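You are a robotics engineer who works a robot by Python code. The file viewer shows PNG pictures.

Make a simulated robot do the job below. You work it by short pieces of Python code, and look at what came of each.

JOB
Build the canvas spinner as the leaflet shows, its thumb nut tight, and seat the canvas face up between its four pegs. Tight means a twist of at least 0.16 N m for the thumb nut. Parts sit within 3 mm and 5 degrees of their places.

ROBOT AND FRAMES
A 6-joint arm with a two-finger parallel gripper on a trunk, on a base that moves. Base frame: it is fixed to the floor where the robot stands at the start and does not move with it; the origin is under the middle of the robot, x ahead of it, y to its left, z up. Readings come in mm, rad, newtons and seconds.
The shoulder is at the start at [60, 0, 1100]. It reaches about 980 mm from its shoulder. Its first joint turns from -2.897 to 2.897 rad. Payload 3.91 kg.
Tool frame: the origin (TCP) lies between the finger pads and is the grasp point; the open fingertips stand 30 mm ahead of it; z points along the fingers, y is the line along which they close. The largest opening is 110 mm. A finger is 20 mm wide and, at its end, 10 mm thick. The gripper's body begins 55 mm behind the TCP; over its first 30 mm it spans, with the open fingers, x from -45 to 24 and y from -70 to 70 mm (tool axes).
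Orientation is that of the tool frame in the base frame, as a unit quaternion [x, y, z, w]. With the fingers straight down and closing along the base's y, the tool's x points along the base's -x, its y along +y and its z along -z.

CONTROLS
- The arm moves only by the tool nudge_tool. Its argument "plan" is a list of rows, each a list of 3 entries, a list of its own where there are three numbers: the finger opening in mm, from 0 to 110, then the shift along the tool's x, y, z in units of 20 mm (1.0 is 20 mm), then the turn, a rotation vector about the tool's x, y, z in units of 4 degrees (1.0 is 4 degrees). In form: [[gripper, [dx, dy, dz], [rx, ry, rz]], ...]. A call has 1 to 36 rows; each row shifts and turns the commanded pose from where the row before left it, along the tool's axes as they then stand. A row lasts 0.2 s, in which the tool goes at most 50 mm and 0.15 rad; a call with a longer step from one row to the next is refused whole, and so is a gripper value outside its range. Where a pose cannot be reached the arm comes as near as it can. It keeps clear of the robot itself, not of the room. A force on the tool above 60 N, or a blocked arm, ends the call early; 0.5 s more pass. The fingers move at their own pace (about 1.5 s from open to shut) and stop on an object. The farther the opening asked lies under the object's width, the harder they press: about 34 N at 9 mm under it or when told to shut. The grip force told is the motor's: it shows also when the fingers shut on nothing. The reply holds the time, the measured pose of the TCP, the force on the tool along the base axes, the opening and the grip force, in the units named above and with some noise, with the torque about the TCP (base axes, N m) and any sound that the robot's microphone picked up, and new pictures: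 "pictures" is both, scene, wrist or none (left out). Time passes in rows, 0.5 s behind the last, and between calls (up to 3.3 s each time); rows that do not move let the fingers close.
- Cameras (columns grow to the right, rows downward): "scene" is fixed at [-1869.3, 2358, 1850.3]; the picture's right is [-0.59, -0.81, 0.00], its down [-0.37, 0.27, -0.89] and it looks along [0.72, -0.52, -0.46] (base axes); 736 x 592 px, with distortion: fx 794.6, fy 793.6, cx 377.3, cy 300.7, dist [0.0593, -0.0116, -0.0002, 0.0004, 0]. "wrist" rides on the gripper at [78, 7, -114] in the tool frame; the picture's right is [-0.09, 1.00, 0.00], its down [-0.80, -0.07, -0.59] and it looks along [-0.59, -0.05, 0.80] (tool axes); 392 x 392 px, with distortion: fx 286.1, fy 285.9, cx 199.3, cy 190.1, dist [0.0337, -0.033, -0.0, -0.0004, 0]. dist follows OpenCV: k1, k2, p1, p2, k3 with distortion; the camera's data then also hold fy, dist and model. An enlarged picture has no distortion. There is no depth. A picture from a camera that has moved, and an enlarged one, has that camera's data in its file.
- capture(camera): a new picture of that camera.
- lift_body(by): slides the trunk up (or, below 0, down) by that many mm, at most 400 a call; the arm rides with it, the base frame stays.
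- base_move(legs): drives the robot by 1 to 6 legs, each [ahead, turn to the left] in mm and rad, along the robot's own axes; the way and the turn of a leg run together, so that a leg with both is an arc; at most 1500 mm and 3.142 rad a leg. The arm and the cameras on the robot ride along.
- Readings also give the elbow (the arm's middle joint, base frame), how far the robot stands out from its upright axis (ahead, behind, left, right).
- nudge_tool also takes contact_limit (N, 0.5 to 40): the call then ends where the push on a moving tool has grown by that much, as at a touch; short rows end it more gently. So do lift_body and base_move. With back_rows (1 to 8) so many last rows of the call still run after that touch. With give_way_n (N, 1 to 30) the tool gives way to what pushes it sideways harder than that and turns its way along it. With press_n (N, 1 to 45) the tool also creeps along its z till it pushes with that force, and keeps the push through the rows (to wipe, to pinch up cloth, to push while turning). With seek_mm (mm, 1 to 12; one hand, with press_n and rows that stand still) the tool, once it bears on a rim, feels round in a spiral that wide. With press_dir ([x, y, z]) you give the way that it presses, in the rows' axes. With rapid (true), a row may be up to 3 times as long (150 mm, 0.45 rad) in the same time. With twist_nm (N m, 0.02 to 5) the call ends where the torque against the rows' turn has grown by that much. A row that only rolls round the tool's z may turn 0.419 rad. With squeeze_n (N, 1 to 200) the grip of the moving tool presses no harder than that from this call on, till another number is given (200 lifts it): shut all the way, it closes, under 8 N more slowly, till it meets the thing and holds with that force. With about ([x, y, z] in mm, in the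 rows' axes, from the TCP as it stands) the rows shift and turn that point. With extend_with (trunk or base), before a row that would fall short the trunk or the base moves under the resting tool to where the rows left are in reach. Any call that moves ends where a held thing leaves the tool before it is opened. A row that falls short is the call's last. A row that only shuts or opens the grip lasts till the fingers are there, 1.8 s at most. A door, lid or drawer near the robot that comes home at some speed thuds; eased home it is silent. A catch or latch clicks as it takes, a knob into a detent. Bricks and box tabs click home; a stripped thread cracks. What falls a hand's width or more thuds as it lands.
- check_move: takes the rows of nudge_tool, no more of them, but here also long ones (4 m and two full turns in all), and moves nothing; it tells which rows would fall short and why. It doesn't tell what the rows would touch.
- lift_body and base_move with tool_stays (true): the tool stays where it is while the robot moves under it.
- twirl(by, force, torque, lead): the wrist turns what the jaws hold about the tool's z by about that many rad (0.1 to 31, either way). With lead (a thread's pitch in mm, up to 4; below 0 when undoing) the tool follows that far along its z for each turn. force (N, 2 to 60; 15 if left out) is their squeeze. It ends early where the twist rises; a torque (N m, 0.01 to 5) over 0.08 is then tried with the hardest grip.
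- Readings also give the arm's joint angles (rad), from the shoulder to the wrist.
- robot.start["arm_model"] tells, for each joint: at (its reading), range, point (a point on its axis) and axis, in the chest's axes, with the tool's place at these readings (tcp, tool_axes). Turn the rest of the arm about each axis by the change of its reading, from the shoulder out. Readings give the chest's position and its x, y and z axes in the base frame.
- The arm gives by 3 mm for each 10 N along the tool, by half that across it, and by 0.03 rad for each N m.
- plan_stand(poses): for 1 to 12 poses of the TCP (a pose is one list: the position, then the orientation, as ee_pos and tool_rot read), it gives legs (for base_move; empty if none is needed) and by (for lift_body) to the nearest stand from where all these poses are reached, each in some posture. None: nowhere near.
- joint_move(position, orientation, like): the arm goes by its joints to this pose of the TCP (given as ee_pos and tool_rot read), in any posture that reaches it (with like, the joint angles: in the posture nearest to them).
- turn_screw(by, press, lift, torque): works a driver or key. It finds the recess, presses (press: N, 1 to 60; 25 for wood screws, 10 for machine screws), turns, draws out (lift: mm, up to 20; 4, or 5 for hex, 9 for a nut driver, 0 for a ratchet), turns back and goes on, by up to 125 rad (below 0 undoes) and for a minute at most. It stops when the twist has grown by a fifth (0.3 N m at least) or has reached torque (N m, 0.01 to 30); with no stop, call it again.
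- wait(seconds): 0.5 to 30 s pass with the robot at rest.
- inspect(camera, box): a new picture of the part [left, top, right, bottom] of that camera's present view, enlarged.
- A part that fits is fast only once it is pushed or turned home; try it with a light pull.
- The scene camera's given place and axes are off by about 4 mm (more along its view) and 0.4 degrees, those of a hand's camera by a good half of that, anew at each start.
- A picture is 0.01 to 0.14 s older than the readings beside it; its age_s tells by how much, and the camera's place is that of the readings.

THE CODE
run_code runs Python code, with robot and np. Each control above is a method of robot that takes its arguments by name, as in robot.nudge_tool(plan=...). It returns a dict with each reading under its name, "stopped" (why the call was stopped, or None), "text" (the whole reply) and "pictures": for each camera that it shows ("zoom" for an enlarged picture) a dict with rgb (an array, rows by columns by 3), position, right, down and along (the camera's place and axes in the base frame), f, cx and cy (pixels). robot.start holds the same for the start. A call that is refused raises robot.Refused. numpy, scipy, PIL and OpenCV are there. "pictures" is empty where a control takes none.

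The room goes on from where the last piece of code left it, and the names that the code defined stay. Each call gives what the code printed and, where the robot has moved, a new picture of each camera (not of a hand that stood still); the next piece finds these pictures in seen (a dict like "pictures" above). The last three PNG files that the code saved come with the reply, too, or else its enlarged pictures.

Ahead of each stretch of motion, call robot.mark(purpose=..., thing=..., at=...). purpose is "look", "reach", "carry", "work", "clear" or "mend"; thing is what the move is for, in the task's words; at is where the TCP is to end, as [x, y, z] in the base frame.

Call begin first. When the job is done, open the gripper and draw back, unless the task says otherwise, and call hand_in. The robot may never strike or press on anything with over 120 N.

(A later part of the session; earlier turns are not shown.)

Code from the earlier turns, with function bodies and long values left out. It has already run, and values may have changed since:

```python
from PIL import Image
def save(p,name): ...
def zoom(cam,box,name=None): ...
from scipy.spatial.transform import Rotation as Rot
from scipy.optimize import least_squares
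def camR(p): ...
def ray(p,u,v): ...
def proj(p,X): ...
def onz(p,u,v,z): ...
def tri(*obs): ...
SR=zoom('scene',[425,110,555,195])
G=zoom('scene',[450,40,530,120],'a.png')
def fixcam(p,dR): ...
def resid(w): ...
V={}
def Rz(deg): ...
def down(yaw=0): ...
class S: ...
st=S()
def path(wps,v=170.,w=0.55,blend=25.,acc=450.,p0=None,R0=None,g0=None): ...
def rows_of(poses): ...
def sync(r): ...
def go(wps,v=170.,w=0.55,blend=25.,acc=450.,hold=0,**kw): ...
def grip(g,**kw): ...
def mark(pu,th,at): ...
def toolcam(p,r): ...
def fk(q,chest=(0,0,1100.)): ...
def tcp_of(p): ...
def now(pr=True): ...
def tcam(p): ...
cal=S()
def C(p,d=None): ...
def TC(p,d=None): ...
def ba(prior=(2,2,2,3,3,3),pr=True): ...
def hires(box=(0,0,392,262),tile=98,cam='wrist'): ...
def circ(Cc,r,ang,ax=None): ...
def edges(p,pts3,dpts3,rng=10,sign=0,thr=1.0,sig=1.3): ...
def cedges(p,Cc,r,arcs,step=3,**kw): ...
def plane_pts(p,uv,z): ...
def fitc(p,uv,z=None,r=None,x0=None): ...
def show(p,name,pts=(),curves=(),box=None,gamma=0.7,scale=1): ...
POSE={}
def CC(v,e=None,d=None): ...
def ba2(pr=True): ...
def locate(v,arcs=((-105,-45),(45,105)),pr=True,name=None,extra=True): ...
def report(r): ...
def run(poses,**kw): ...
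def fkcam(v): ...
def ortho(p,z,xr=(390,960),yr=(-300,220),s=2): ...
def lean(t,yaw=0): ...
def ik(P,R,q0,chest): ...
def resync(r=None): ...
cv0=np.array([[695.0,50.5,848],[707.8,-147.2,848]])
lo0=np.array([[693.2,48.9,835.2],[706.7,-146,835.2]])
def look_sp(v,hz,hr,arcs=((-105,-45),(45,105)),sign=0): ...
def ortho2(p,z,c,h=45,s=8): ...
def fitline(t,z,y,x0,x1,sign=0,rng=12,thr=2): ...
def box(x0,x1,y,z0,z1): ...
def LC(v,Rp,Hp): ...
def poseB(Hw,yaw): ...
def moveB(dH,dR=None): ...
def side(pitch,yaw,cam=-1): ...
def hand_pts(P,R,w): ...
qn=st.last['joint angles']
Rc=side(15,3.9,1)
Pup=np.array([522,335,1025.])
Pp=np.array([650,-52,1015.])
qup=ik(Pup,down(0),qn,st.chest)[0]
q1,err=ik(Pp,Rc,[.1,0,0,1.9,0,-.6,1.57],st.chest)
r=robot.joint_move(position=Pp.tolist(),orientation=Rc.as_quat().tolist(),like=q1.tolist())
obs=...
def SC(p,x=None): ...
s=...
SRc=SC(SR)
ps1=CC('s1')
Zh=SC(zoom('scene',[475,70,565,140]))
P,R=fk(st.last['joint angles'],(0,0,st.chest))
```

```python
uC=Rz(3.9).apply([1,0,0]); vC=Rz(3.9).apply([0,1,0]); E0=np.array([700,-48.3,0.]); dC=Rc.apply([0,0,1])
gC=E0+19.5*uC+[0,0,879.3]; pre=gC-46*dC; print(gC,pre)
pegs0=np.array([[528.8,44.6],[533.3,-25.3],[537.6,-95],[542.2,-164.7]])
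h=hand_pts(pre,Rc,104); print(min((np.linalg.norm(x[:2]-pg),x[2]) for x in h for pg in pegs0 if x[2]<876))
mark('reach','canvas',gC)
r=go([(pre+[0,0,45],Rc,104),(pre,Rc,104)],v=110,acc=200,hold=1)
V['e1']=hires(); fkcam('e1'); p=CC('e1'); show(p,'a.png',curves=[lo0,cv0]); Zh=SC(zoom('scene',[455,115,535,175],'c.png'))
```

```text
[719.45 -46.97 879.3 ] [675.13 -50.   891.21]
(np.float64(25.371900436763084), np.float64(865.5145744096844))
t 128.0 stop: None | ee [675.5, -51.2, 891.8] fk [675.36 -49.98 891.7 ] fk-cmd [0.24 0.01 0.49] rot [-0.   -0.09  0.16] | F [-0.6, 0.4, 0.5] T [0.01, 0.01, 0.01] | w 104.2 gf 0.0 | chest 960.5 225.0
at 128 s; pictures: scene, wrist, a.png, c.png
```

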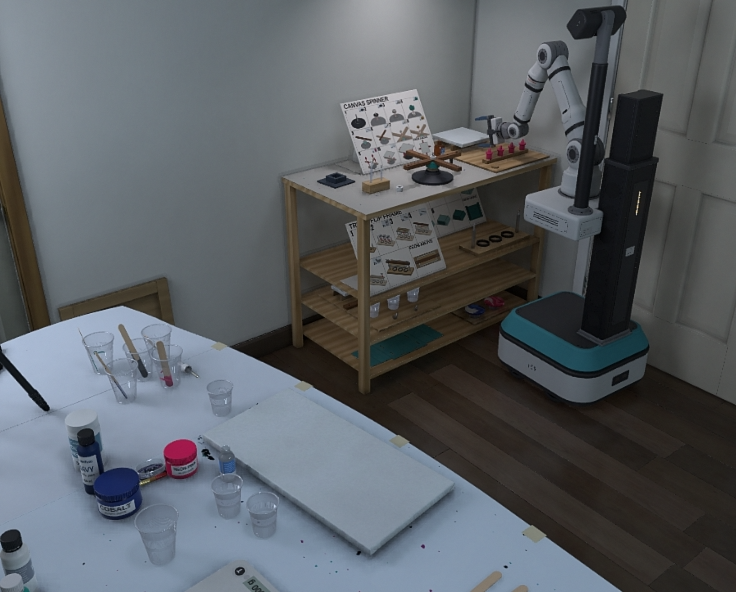

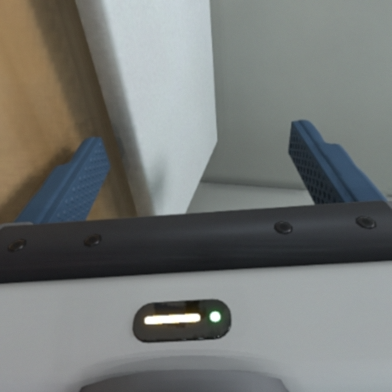

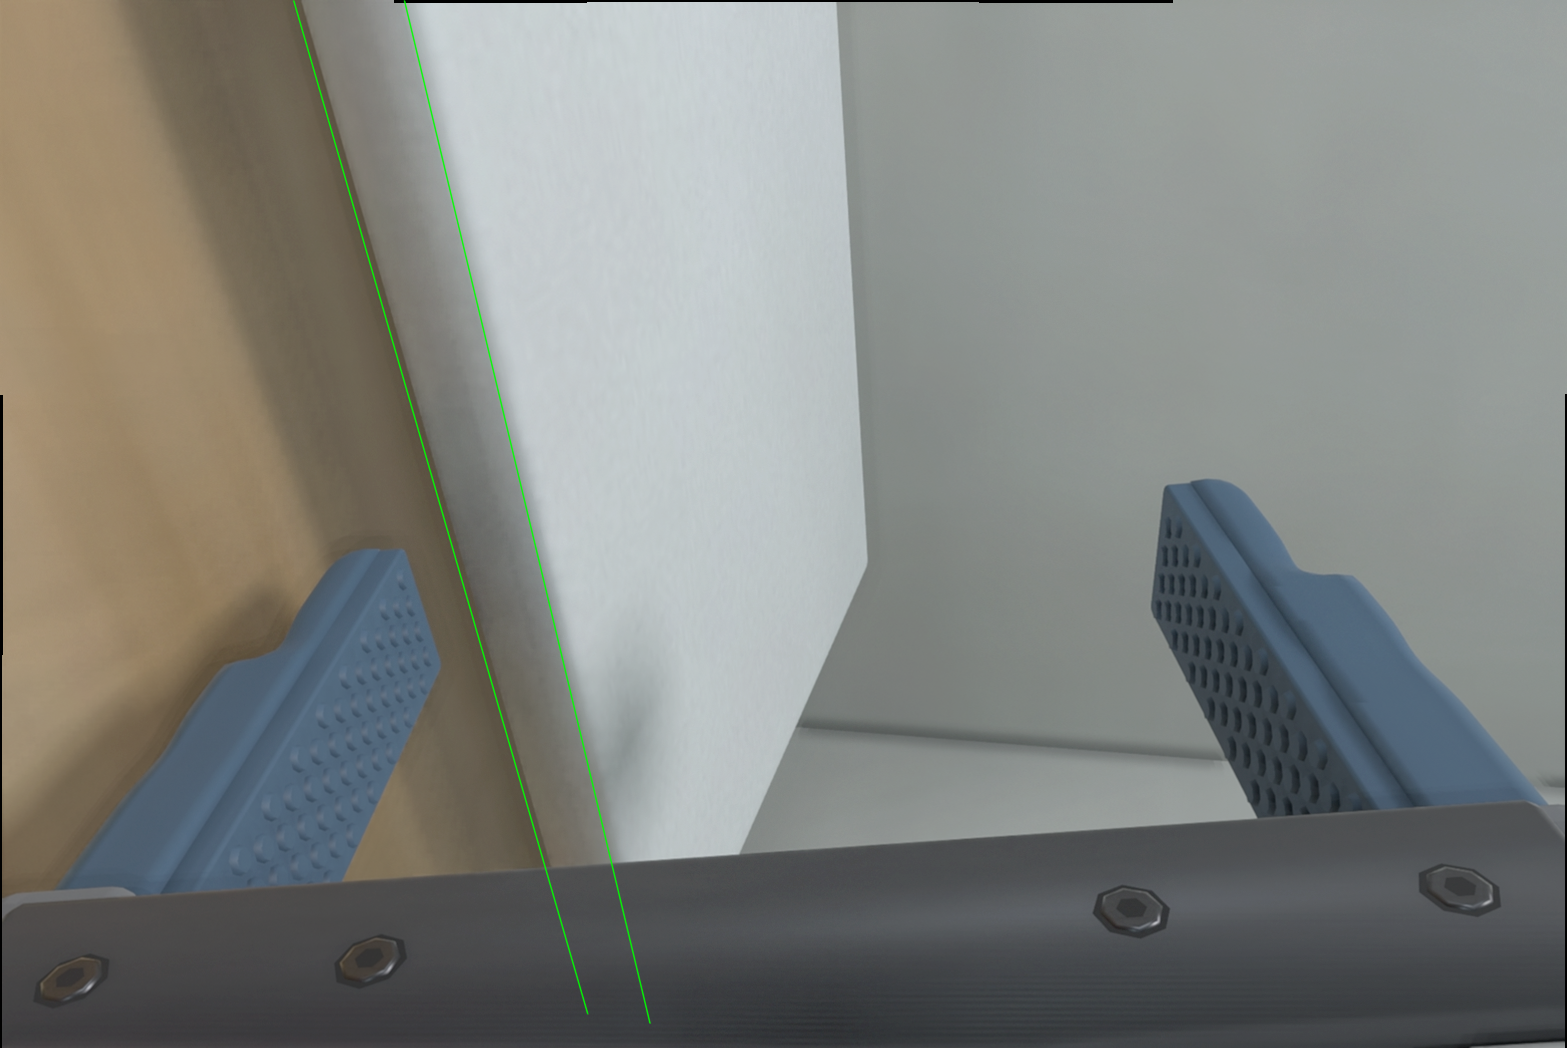

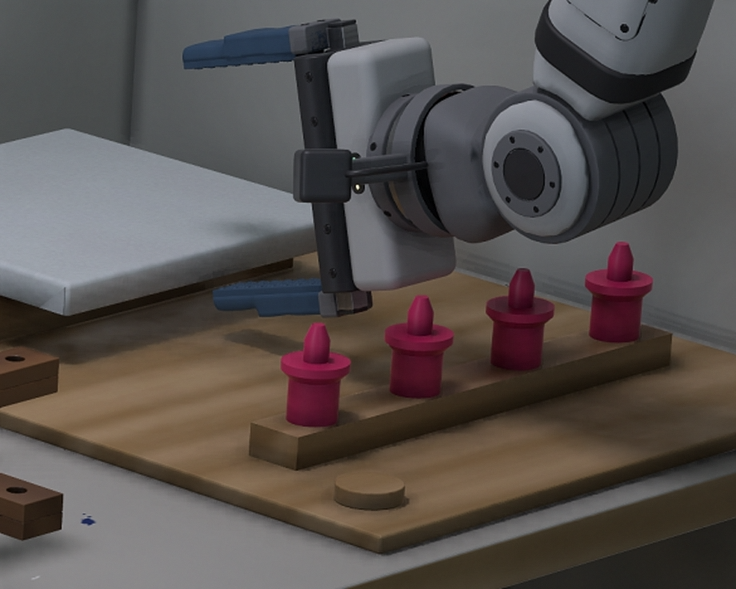

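```python
r=go([(gC-34*dC+[0,0,-2],Rc,104),(gC,Rc,104)],v=40,blend=8,contact_limit=5)
if not r['stopped']:
    r=run([(st.p,Rc,g) for g in (98,90,80,70,60,50,40,32,26,21)]+[(st.p,Rc,0)],squeeze_n=200)
V['e2']=hires(); fkcam('e2'); p=CC('e2'); show(p,'a.png'); Zh=SC(zoom('scene',[430,110,520,180],'c.png'))
```

```text
t 130.3 stop: None | ee [721.7, -48.2, 878.7] fk [720.19 -45.87 878.68] fk-cmd [ 0.73  1.1  -0.62] rot [-0.01 -0.    0.2 ] | F [0.7, 0.1, 1.1] T [-0.02, -0.03, 0.02] | w 104.2 gf 0.1 | chest 960.5 225.0
t 134.5 stop: None | ee [721.3, -48.1, 878.3] fk [720.09 -46.02 879.01] fk-cmd [ 0.64  0.95 -0.29] rot [0.05 0.17 0.14] | F [0.3, 0.4, -0.7] T [0.03, 0.18, 0.03] | w 13.2 gf 33.9 | chest 960.5 225.0
    {'mean force': [-0.15, -0.19, -0.39]}
at 135 s; pictures: scene, wrist, a.png, c.png
```

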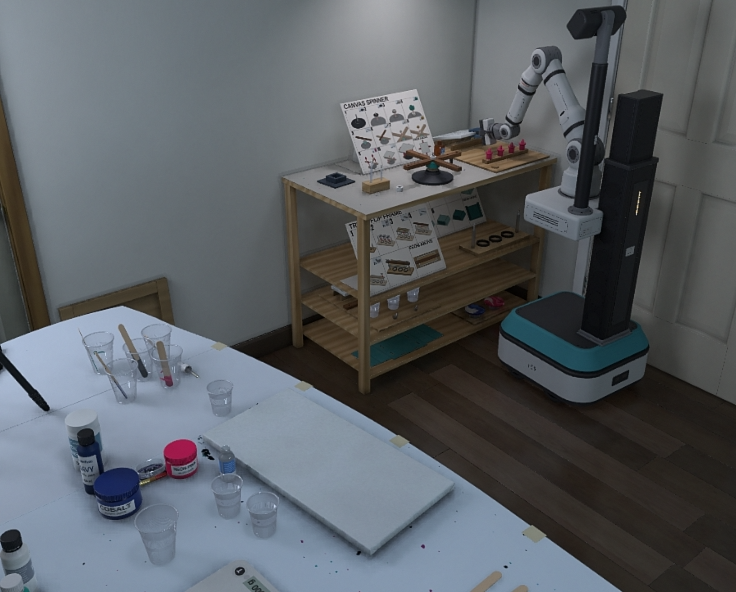

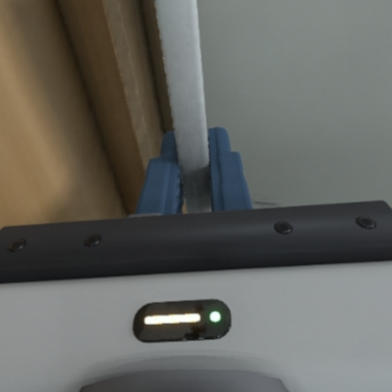

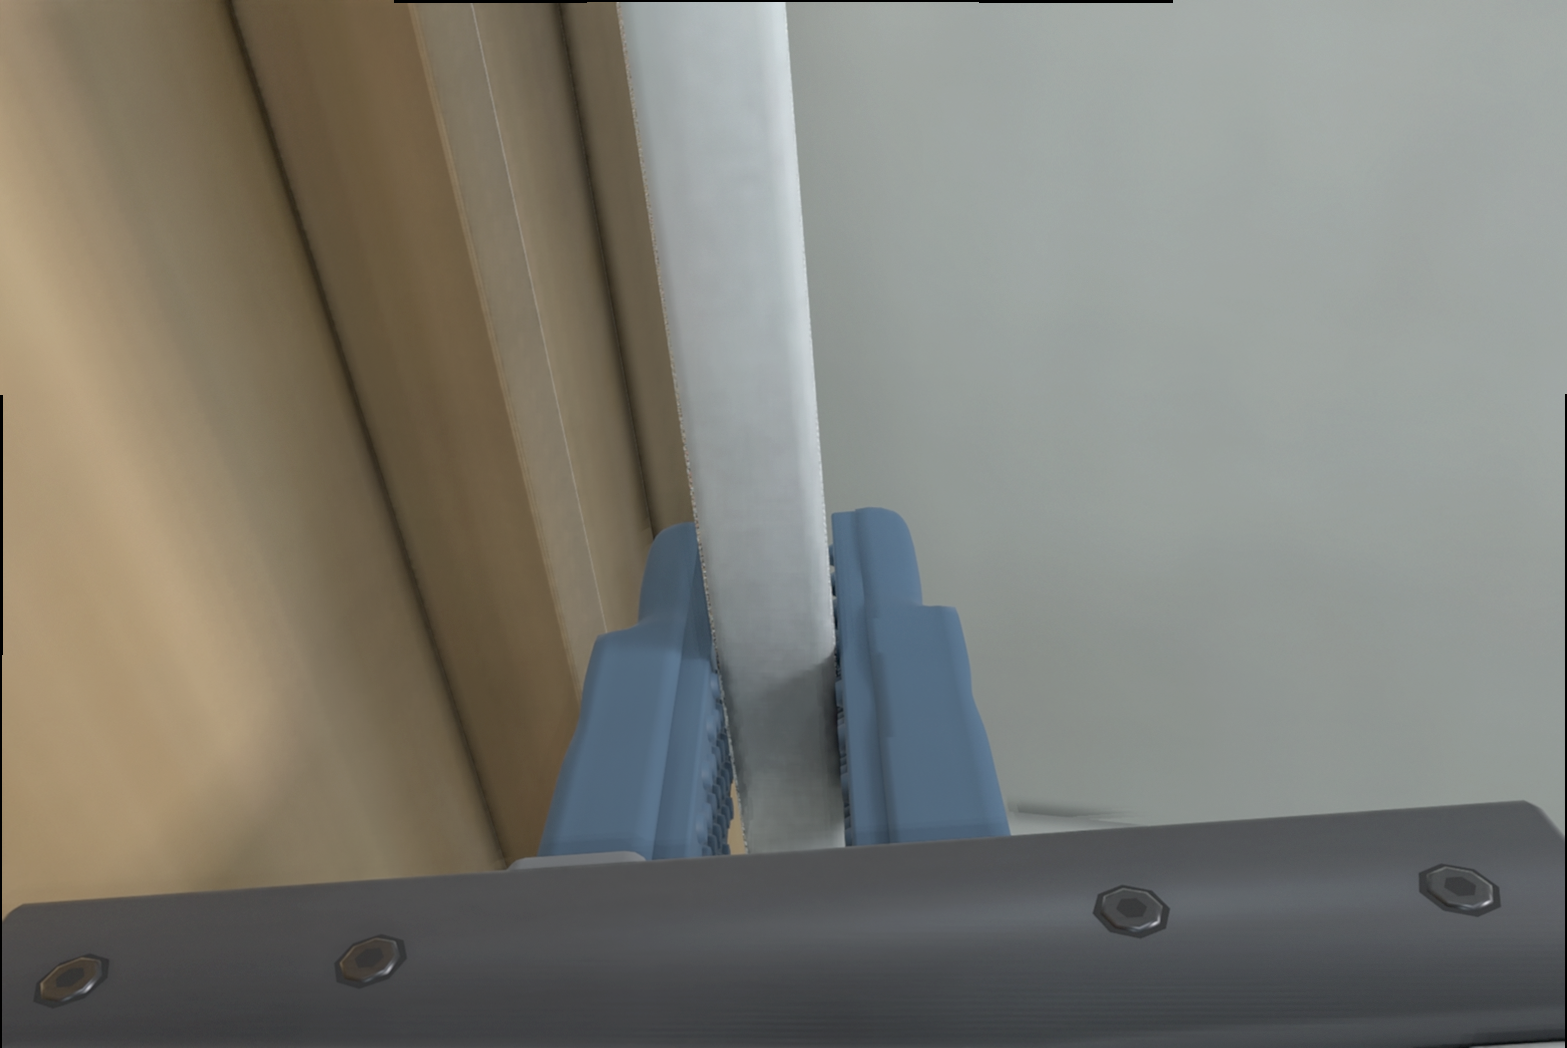

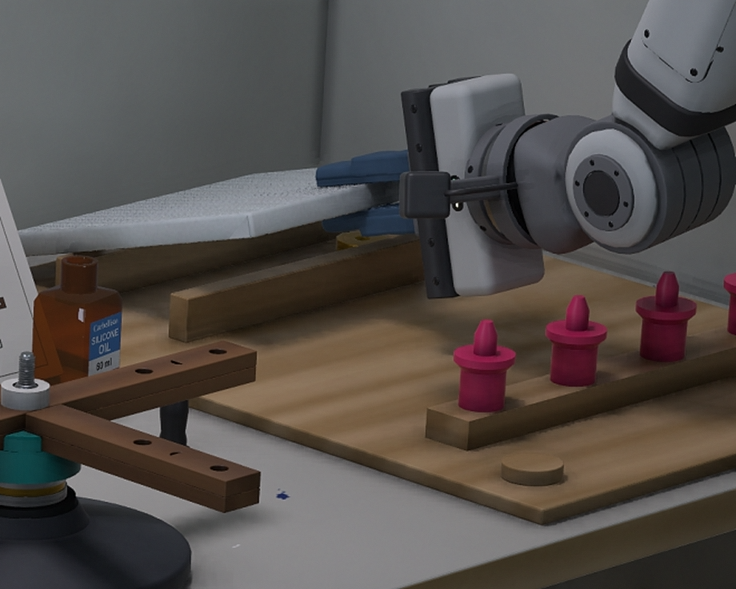

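```python
Zn=SC(zoom('scene',[460,130,490,154])); show(Zn,'a.png',gamma=.6,scale=1.4)
for z in (818,822,826): print(z,onz(Zh,360,235,z))
print(onz(Zh,178,293,833),onz(Zh,187,340,808))
```

```text
818 [ 819.6 -132.9  818. ]
822 [ 809.2  -123.27  822.  ]
826 [ 798.79 -113.64  826.  ]
[753.15  60.19 833.  ] [746.39  58.04 808.  ]
at 135 s; pictures: a.png
```

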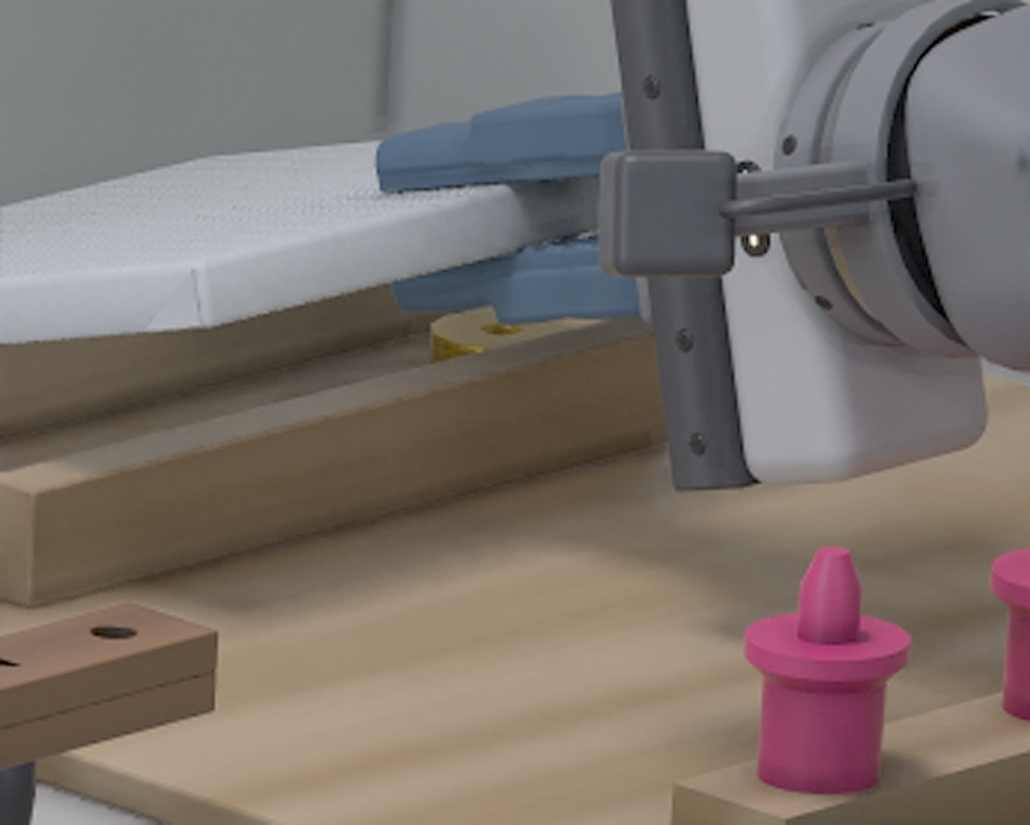

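```python
gC2=gC+70*vC
mark('carry','canvas',gC2)
r=go([(gC+[0,0,14],None,0),(gC2+[0,0,14],None,0),(gC2+[0,0,0.5],None,0)],v=60,acc=120,blend=14,hold=1)
V['e3']=hires(); fkcam('e3'); p=CC('e3'); show(p,'a.png'); Zh=SC(zoom('scene',[425,110,515,180],'c.png'))
```

```text
t 137.1 stop: None | ee [714.8, 22.6, 879.5] fk [714.88  22.85 880.08] fk-cmd [ 0.19 -0.02  0.28] rot [ 0.06 -0.16  0.18] | F [0.1, -0.7, -2.2] T [0.01, 0.16, 0.03] | w 13.2 gf 33.9 | chest 960.5 225.0
at 137 s; pictures: scene, wrist, a.png, c.png
```

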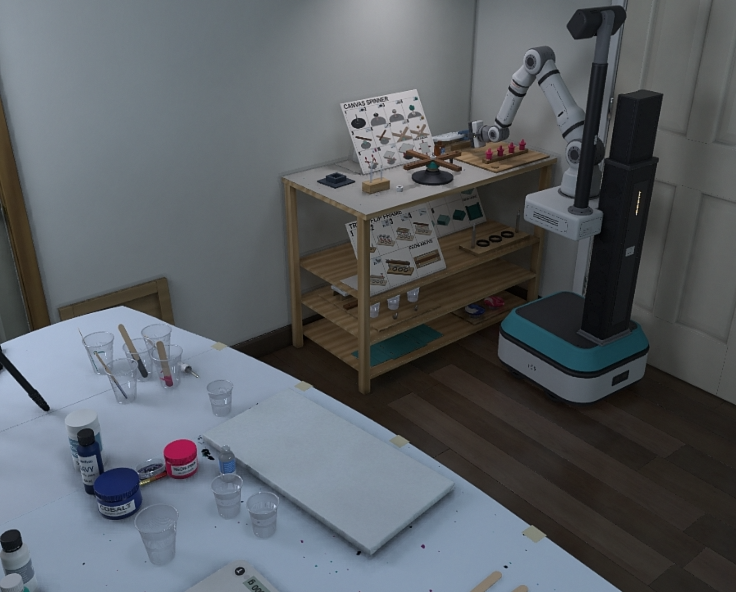

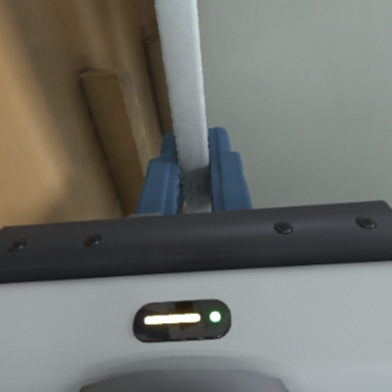

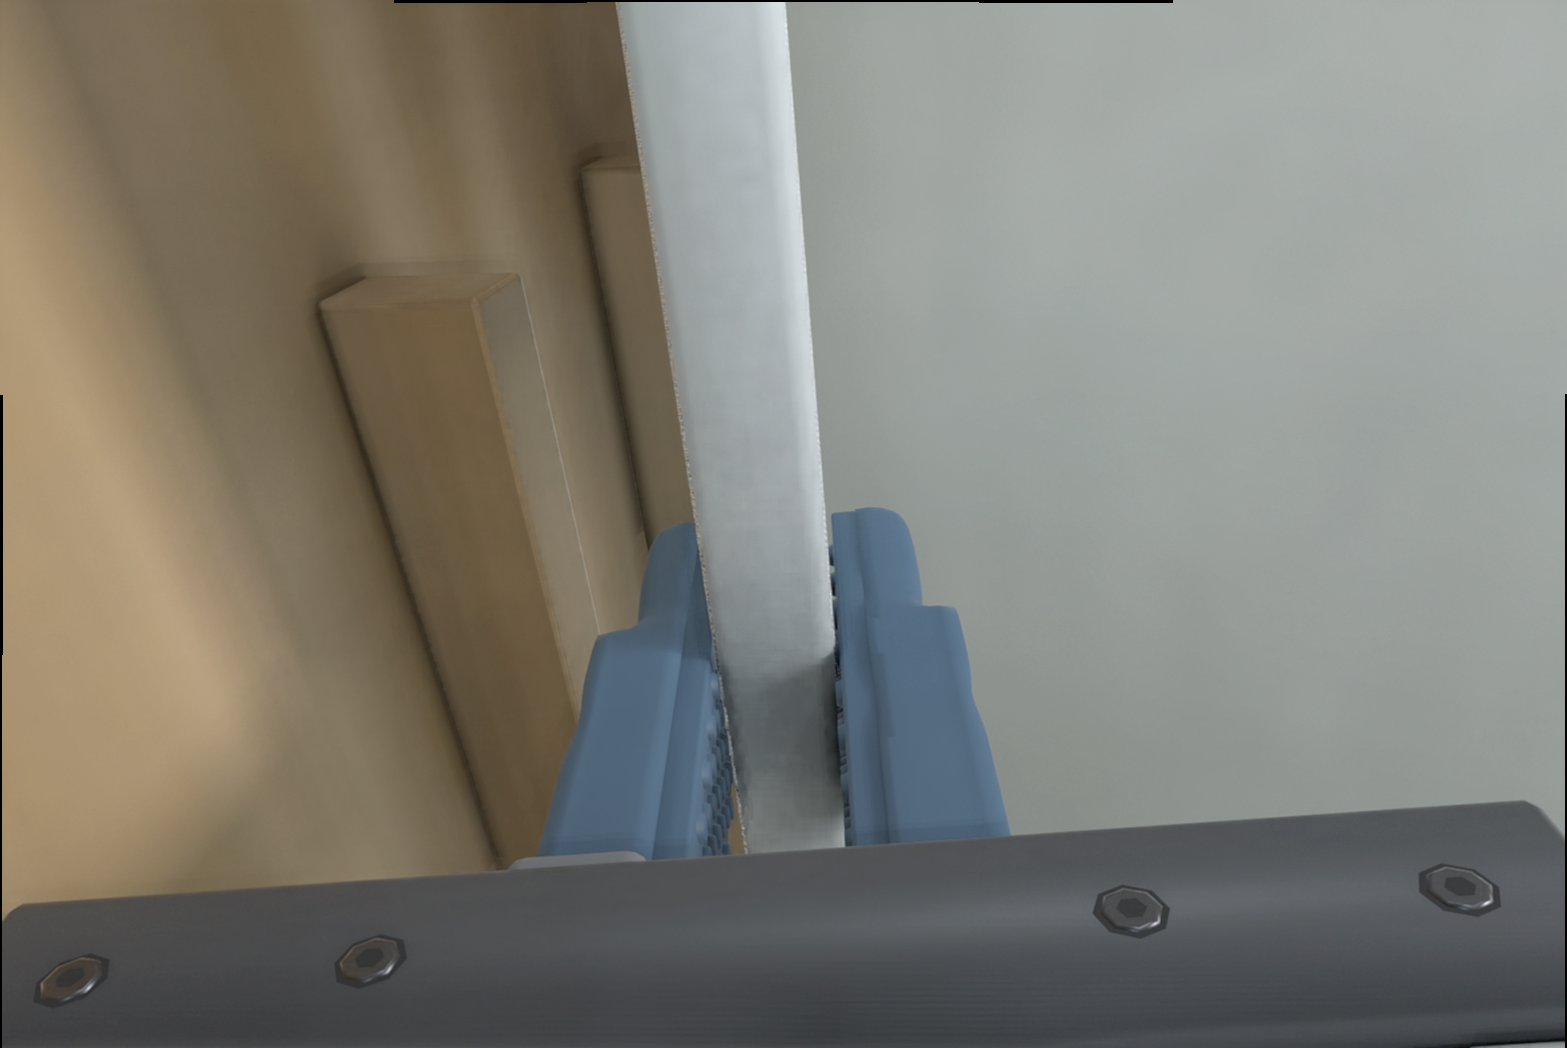

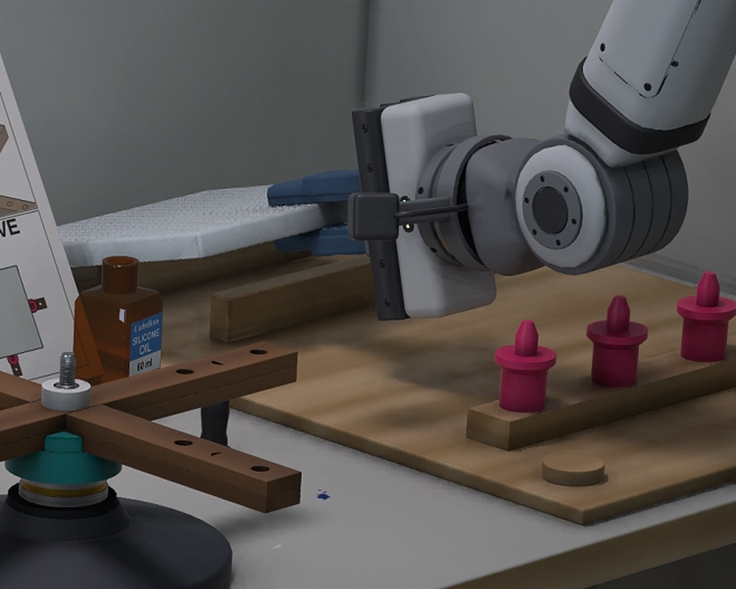

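```python
mark('clear','canvas',gC2-46*dC)
r=run([(gC2,Rc,g) for g in (18,25,34,44,55,66,77,88,97,104,104)])
pre2=gC2-48*dC
r=go([(gC2-34*dC+[0,0,-2],Rc,104),(pre2,Rc,104),(pre2+[-6,0,40],Rc,104),(np.array([650,-10,1005.]),Rc,60)],v=110,acc=150,blend=12)
V['e4']=hires(); fkcam('e4'); p=CC('e4'); show(p,'a.png'); Zh=SC(zoom('scene',[425,115,505,175],'c.png'))
```

```text
t 141.7 stop: None | ee [713.6, 23.1, 877.5] fk [714.44  22.21 878.61] fk-cmd [-0.25 -0.66 -0.69] rot [-0.18 -0.07  0.06] | F [-1.1, 0.9, -0.4] T [0.02, -0.03, 0.01] | w 103.8 gf 0.3 | chest 960.5 225.0
    {'mean force': [0.21, -0.06, -0.59]}
t 144.8 stop: None | ee [648.0, -9.9, 1004.4] fk [ 648.12  -10.08 1004.29] fk-cmd [-1.88 -0.08 -0.71] rot [-0.12  0.05  0.12] | F [0.1, 0.0, 0.0] T [0.04, 0.01, 0.0] | w 64.5 gf 0.0 | chest 960.5 225.0
at 145 s; pictures: scene, wrist, a.png, c.png
```

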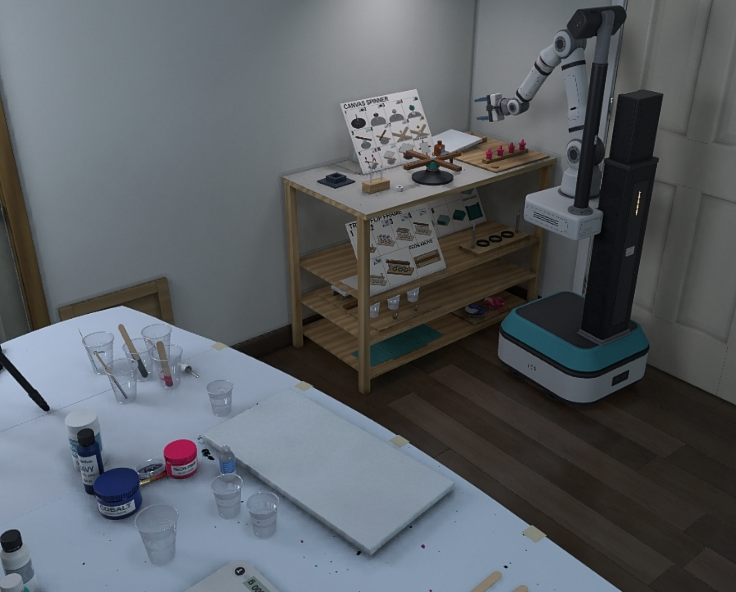

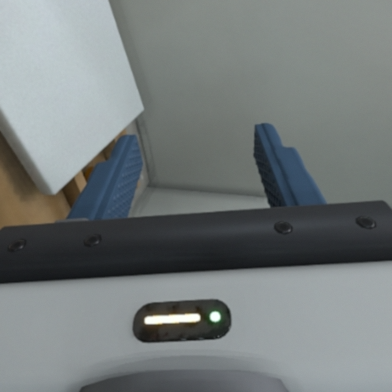

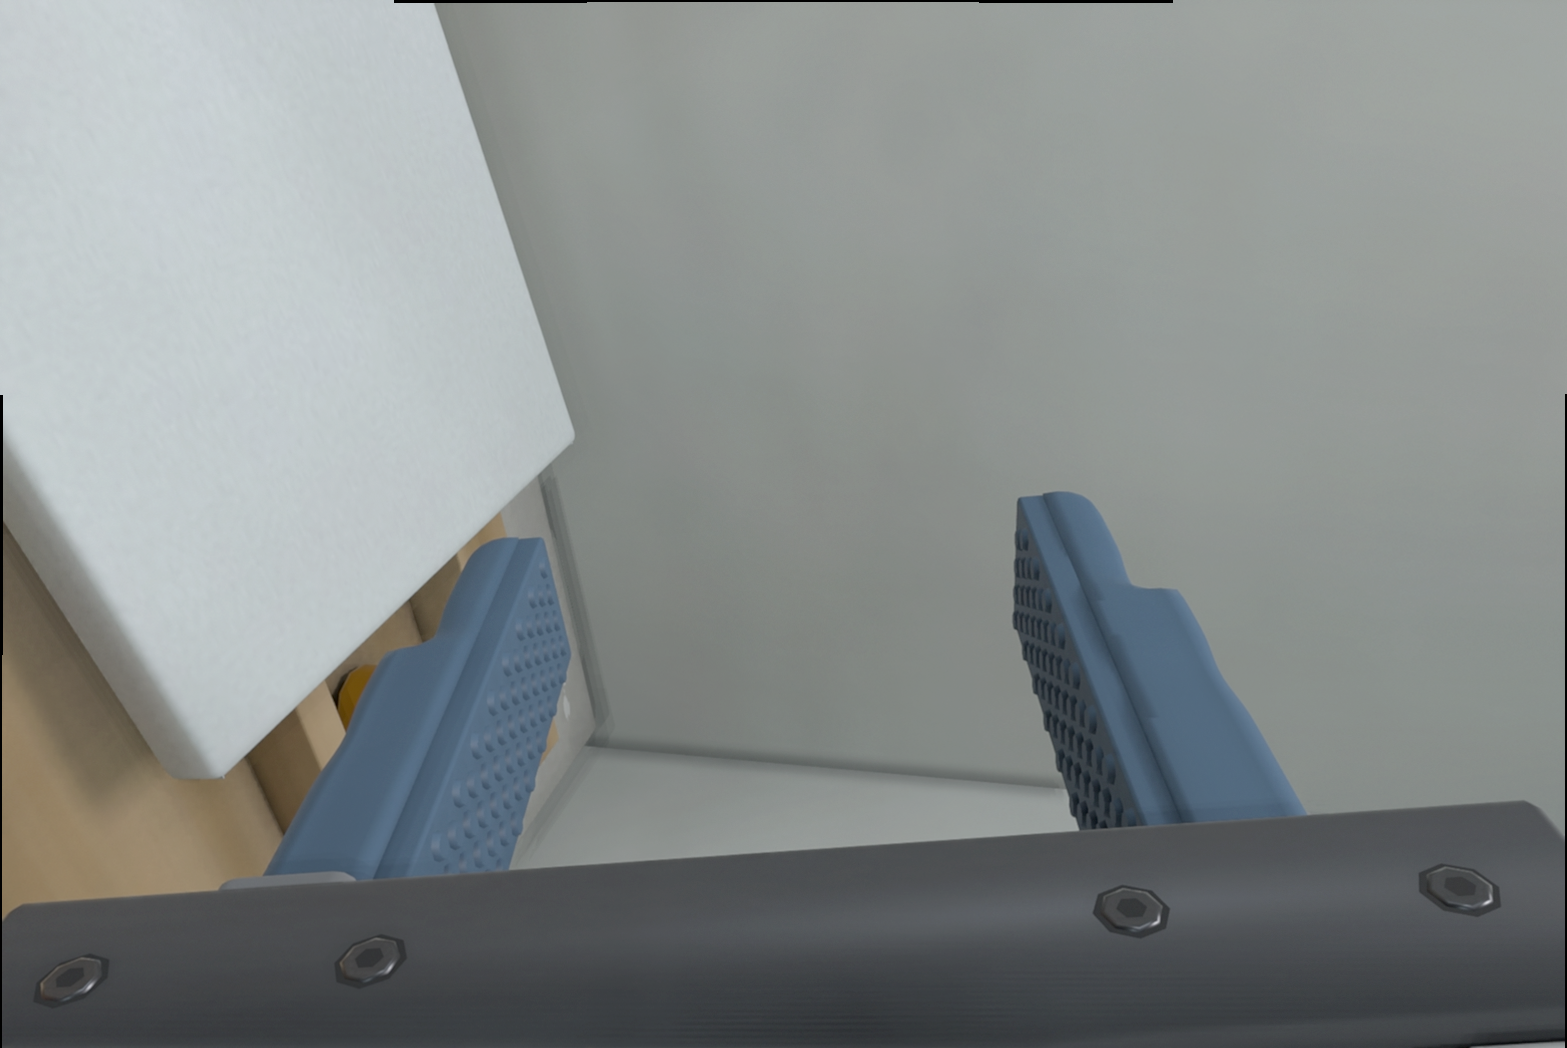

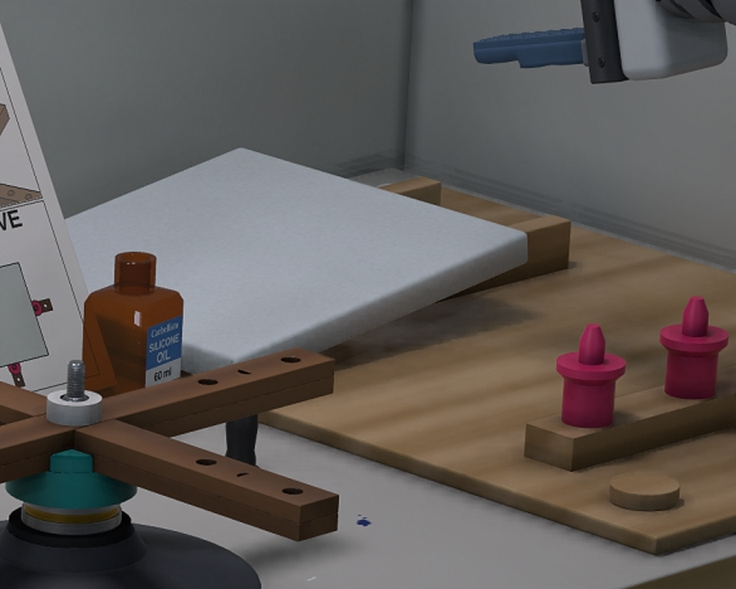

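```python
p=CC('e4')
FR=tri((p,222,774),(Zh,525,236)); RRr=tri((p,574,436),(Zh,240,149)); print(FR,RRr,np.linalg.norm(FR[0]-RRr[0]))
o,d=ray(Zh,231,361)
for t_ in np.arange(3380,3470,10):
    X=o+d*t_; print(X,np.linalg.norm(X-FR[0]).round(1),np.degrees(np.arccos(np.dot(X-FR[0],RRr[0]-FR[0])/np.linalg.norm(X-FR[0])/np.linalg.norm(RRr[0]-FR[0]))).round(1))
print('nut',onz(p,345,700,815))
show(SC(zoom('scene',[432,132,472,164])),'a.png',gamma=.6,scale=1.5)
```

```text
(array([706.43, -76.82, 849.76]), [0.43, 0.43]) (array([899.62, -59.23, 852.69]), [0.32, 0.32]) 194.0091733267858
[566.96 230.36 875.4 ] 338.3 109.1
[574.18 224.06 872.51] 329.4 108.4
[581.39 217.77 869.62] 320.6 107.7
[588.6  211.48 866.73] 311.9 106.9
[595.82 205.18 863.84] 303.2 106.2
[603.03 198.89 860.95] 294.7 105.3
[610.24 192.6  858.06] 286.2 104.4
[617.46 186.3  855.17] 277.8 103.5
[624.67 180.01 852.27] 269.5 102.4
nut [ 791.93 -108.64  815.  ]
at 145 s; pictures: a.png
```

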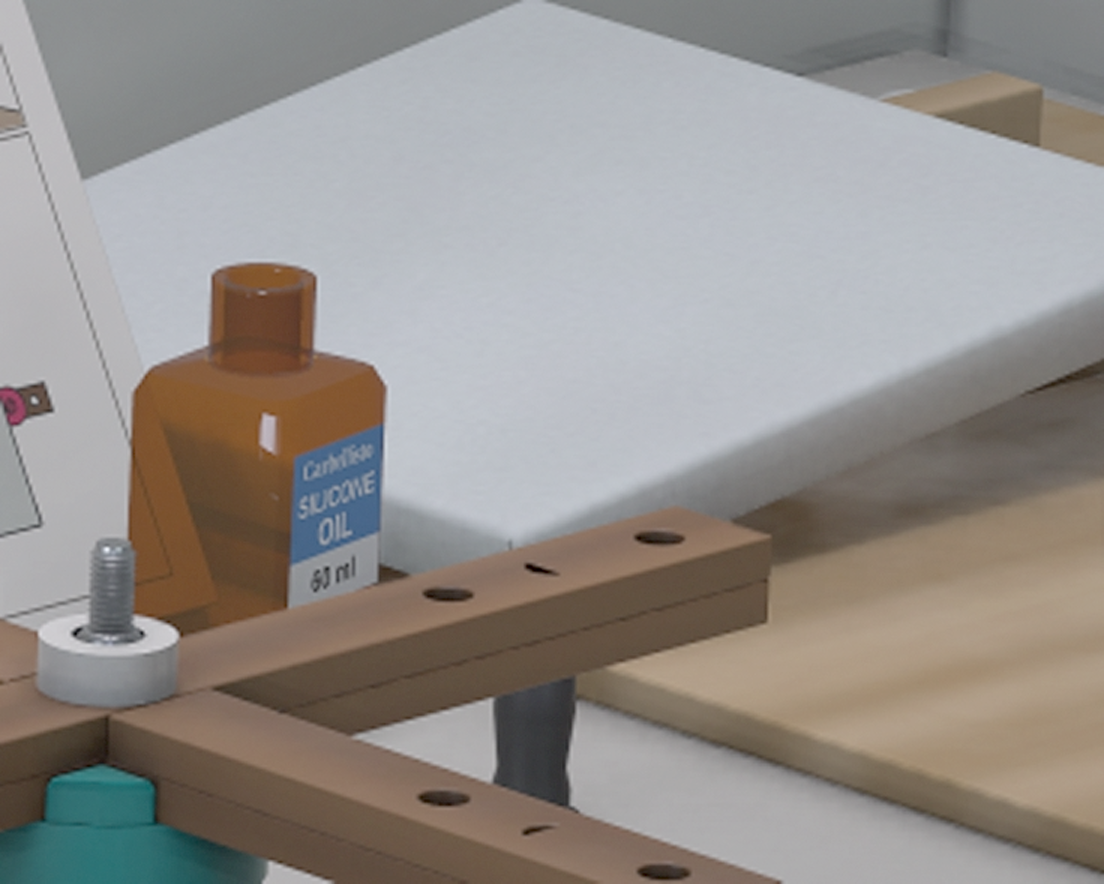

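```python
Pn=np.array([770,-112,935.]); Rn=down(3.9)
q1,err=ik(Pn,Rn,[.15,.9,0,.9,0,1.3,-.2],st.chest); print(q1,err,ik(np.array([807,-120,840]),Rn,q1,st.chest),ik(np.array([807,-120,875]),Rn,q1,st.chest))
q0=np.array(st.last['joint angles'])
for s in np.linspace(0,1,6):
    P,R=fk(q0+(q1-q0)*s,(0,0,st.chest)); h=hand_pts(P,R,60); print('  ',P,'lowest',h[h[:,2].argmin()],'max x',h[:,0].max().round(),'min y',h[:,1].min().round())
```

```text
[ 0.16  0.95  0.    0.78 -0.    1.41 -0.22] 0.0 (array([ 0.16,  1.19,  0.  ,  0.55,  0.  ,  1.39, -0.23]), 0.0) (array([ 0.16,  1.18,  0.  ,  0.48, -0.  ,  1.48, -0.23]), 0.0)
   [ 648.12  -10.08 1004.29] lowest [665.96   1.1  957.85] max x 688.0 min y -71.0
   [717.3  -44.07 974.67] lowest [722.83 -50.36 924.37] max x 764.0 min y -92.0
   [762.11 -73.54 950.97] lowest [755.94 -94.06 904.7 ] max x 811.0 min y -122.0
   [784.14 -94.9  935.34] lowest [ 771.35 -125.9   896.93] max x 827.0 min y -148.0
   [ 785.86 -107.22  929.63] lowest [ 773.22 -145.09  897.91] max x 820.0 min y -163.0
   [ 770. -112.  935.] lowest [ 782.02 -141.25  905.  ] max x 817.0 min y -169.0
at 145 s; pictures: none, as the robot has not moved
```

```python
mark('reach','thumb nut',[806,-119,840])
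r=robot.joint_move(position=Pn.tolist(),orientation=Rn.as_quat().tolist(),like=q1.tolist()); st.p,st.R,st.last=Pn,Rn,r; report(r)
V['n1']=hires(); fkcam('n1'); p=CC('n1'); show(p,'a.png')
```

```text
t 148.3 stop: None | ee [769.9, -111.4, 934.9] fk [ 769.83 -111.5   934.58] fk-cmd [-0.17  0.5  -0.42] rot [-0.14  0.22 -0.14] | F [-0.3, 0.1, -0.9] T [0.0, 0.0, 0.01] | w 59.4 gf 0.0 | chest 960.5 225.0
at 148 s; pictures: scene, wrist, a.png
```

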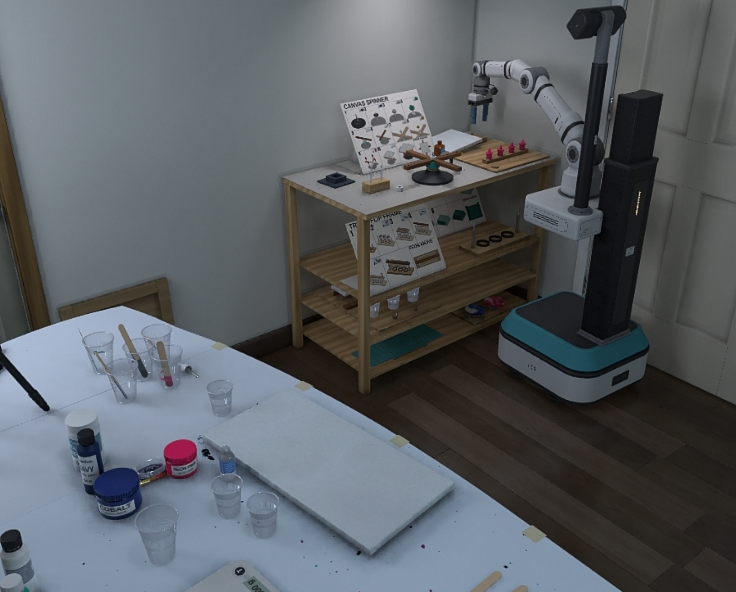

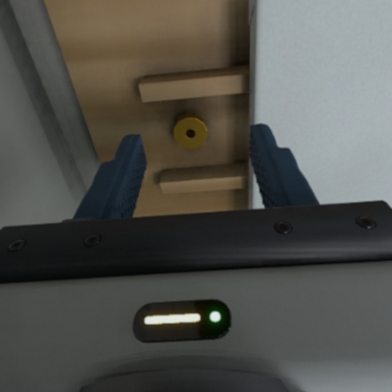

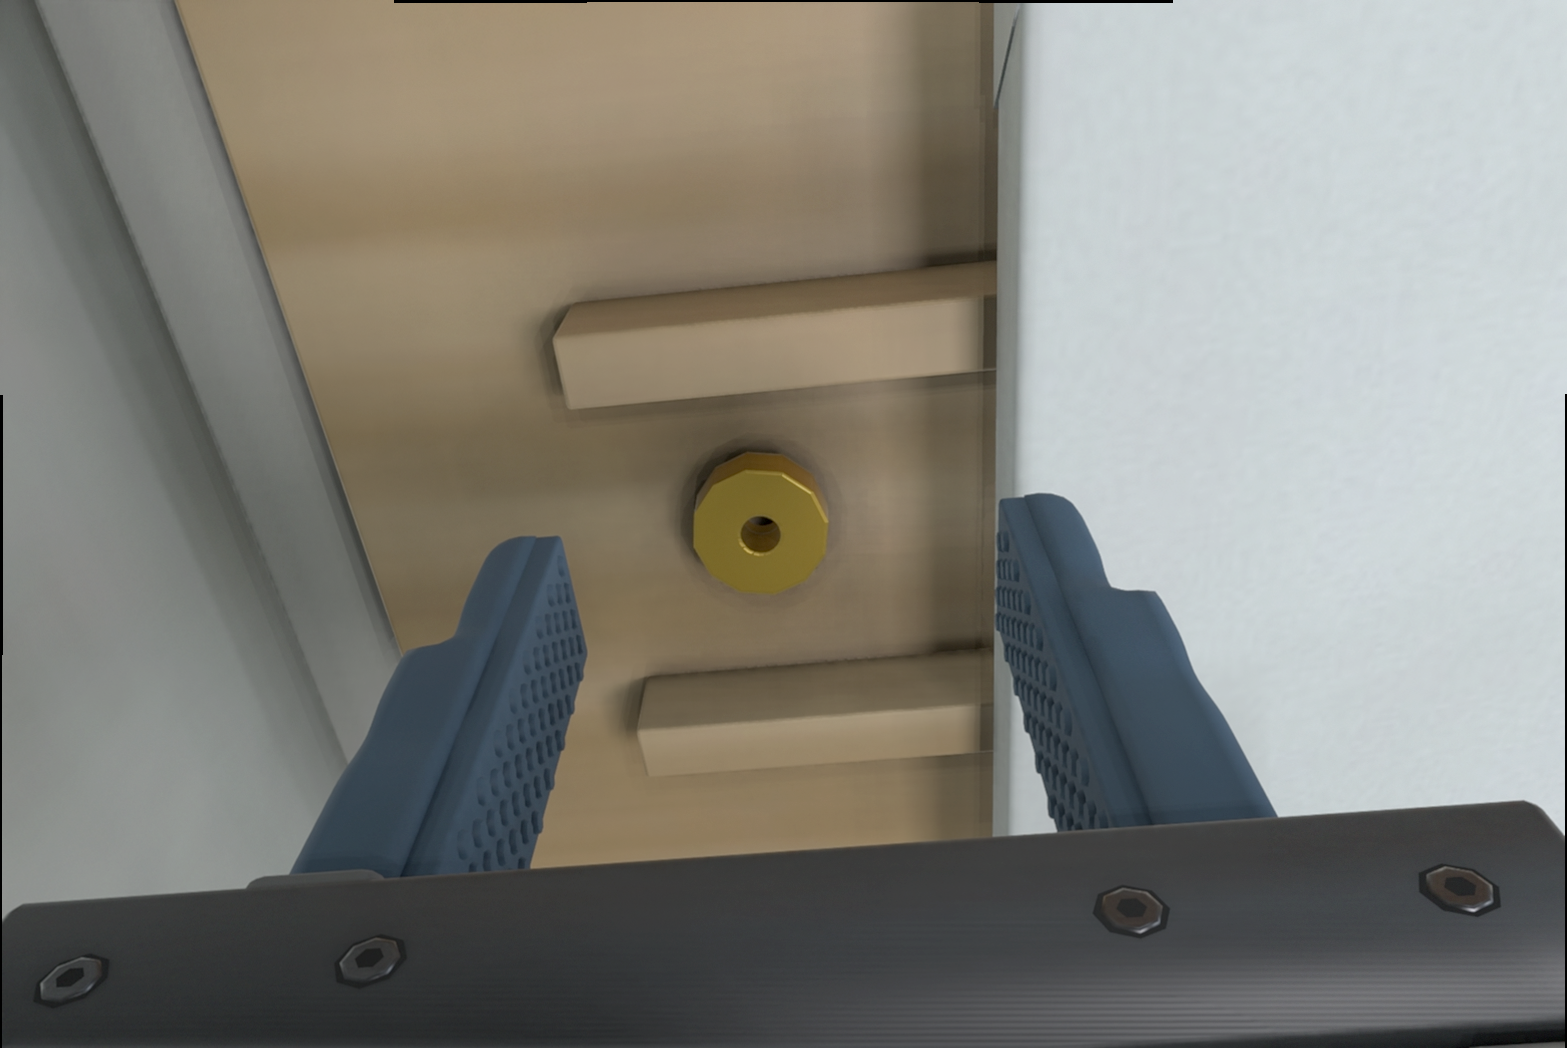

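```python
N0=tri((p,760,535),(Zn,358.6,235)); print(N0); N0=N0[0]
u=cedges(p,N0,4.3,[(0,357)],rng=6,sign=1,thr=2); print(fitc(p,u,z=N0[2]))
im=ortho2(p,N0[2],N0,h=22,s=18); Image.fromarray((255*(im/255.)**.7).astype(np.uint8)).save('a.png')
uo=cedges(p,N0,14.3,[(0,359)],step=1,rng=7,thr=2); Q=plane_pts(p,uo,N0[2])[:,:2]-N0[:2]; an=np.degrees(np.arctan2(Q[:,1],Q[:,0])); rr=np.linalg.norm(Q,axis=1); k=abs(an)<80
s=least_squares(lambda x:np.linalg.norm(Q[k]-x[2:],axis=1)*np.cos(np.radians((np.degrees(np.arctan2(Q[k,1]-x[3],Q[k,0]-x[2]))-x[1]+15)%30-15))-x[0],[14,5,0,0],loss='soft_l1',f_scale=.1); print('apothem, flat normal',s.x)
print('canvas edge',onz(p,1017,450,850),onz(p,997,450,834))
```

```text
(array([ 801.3 , -118.49,  822.81]), [0.03, 0.03])
(array([ 801.09, -118.46,    4.33]), 0.013, 120)
apothem, flat normal [14.43 -5.23 -0.39  0.03]
canvas edge [772.72 -69.86 850.  ] [778.93 -70.75 834.  ]
at 148 s; pictures: a.png
```

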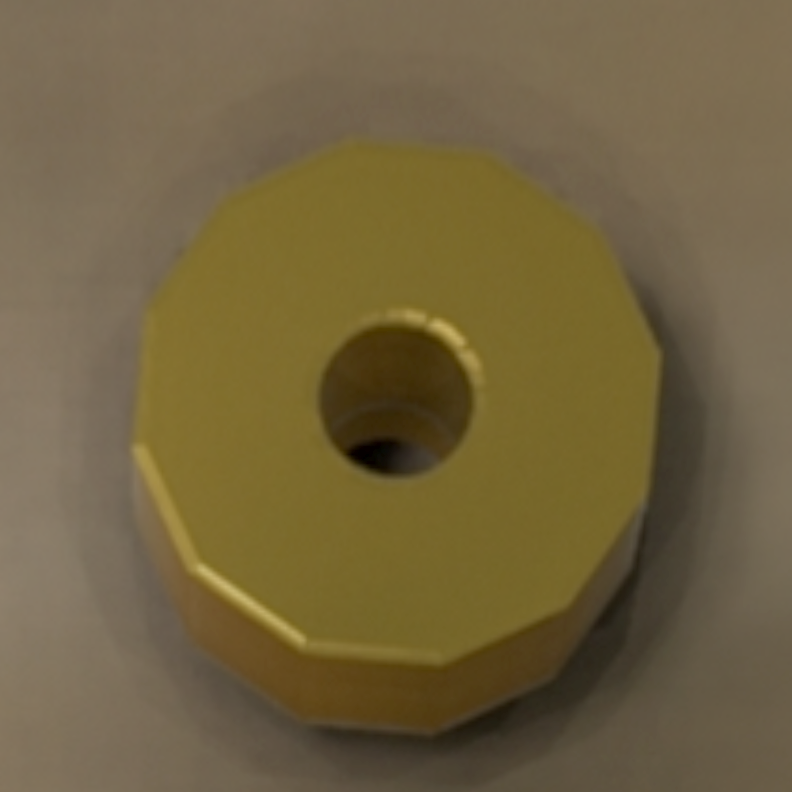

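```python
gn=np.array([801.0,-118.5,839.6]); Rn=down(-5.2)
mark('reach','thumb nut',gn)
ps=path([(gn+[-3,0,42],Rn,44),(gn+[0,0,2],Rn,42)],v=90,acc=150,blend=18); print(robot.check_move(plan=rows_of(ps))['text'])
r=run(ps+[ps[-1]]*2)
V['n2']=hires((100,60,300,250)); fkcam('n2'); p=CC('n2')
u=cedges(p,[801.1,-118.5,822.8],4.3,[(0,357)],rng=16,sign=1,thr=2); hn=fitc(p,u,z=822.8); print(hn, tcp_of(V['n2'])[0]+POSE['n2'][:3])
show(p,'a.png',pts=[u])
```

```text
every row is in reach
t 150.6 stop: None | ee [799.8, -119.4, 842.1] fk [ 800.1  -118.65  842.97] fk-cmd [-0.9  -0.15  1.37] rot [ 0.01  0.08 -0.18] | F [-0.1, 1.0, 0.5] T [0.03, -0.01, 0.0] | w 41.6 gf 0.0 | chest 960.5 225.0
    {'mean force': [0.12, 0.3, 0.11]}
(array([ 800.87, -118.51,    4.31]), 0.015, 120) [ 800.35 -118.94  842.77]
at 151 s; pictures: scene, wrist, a.png
```

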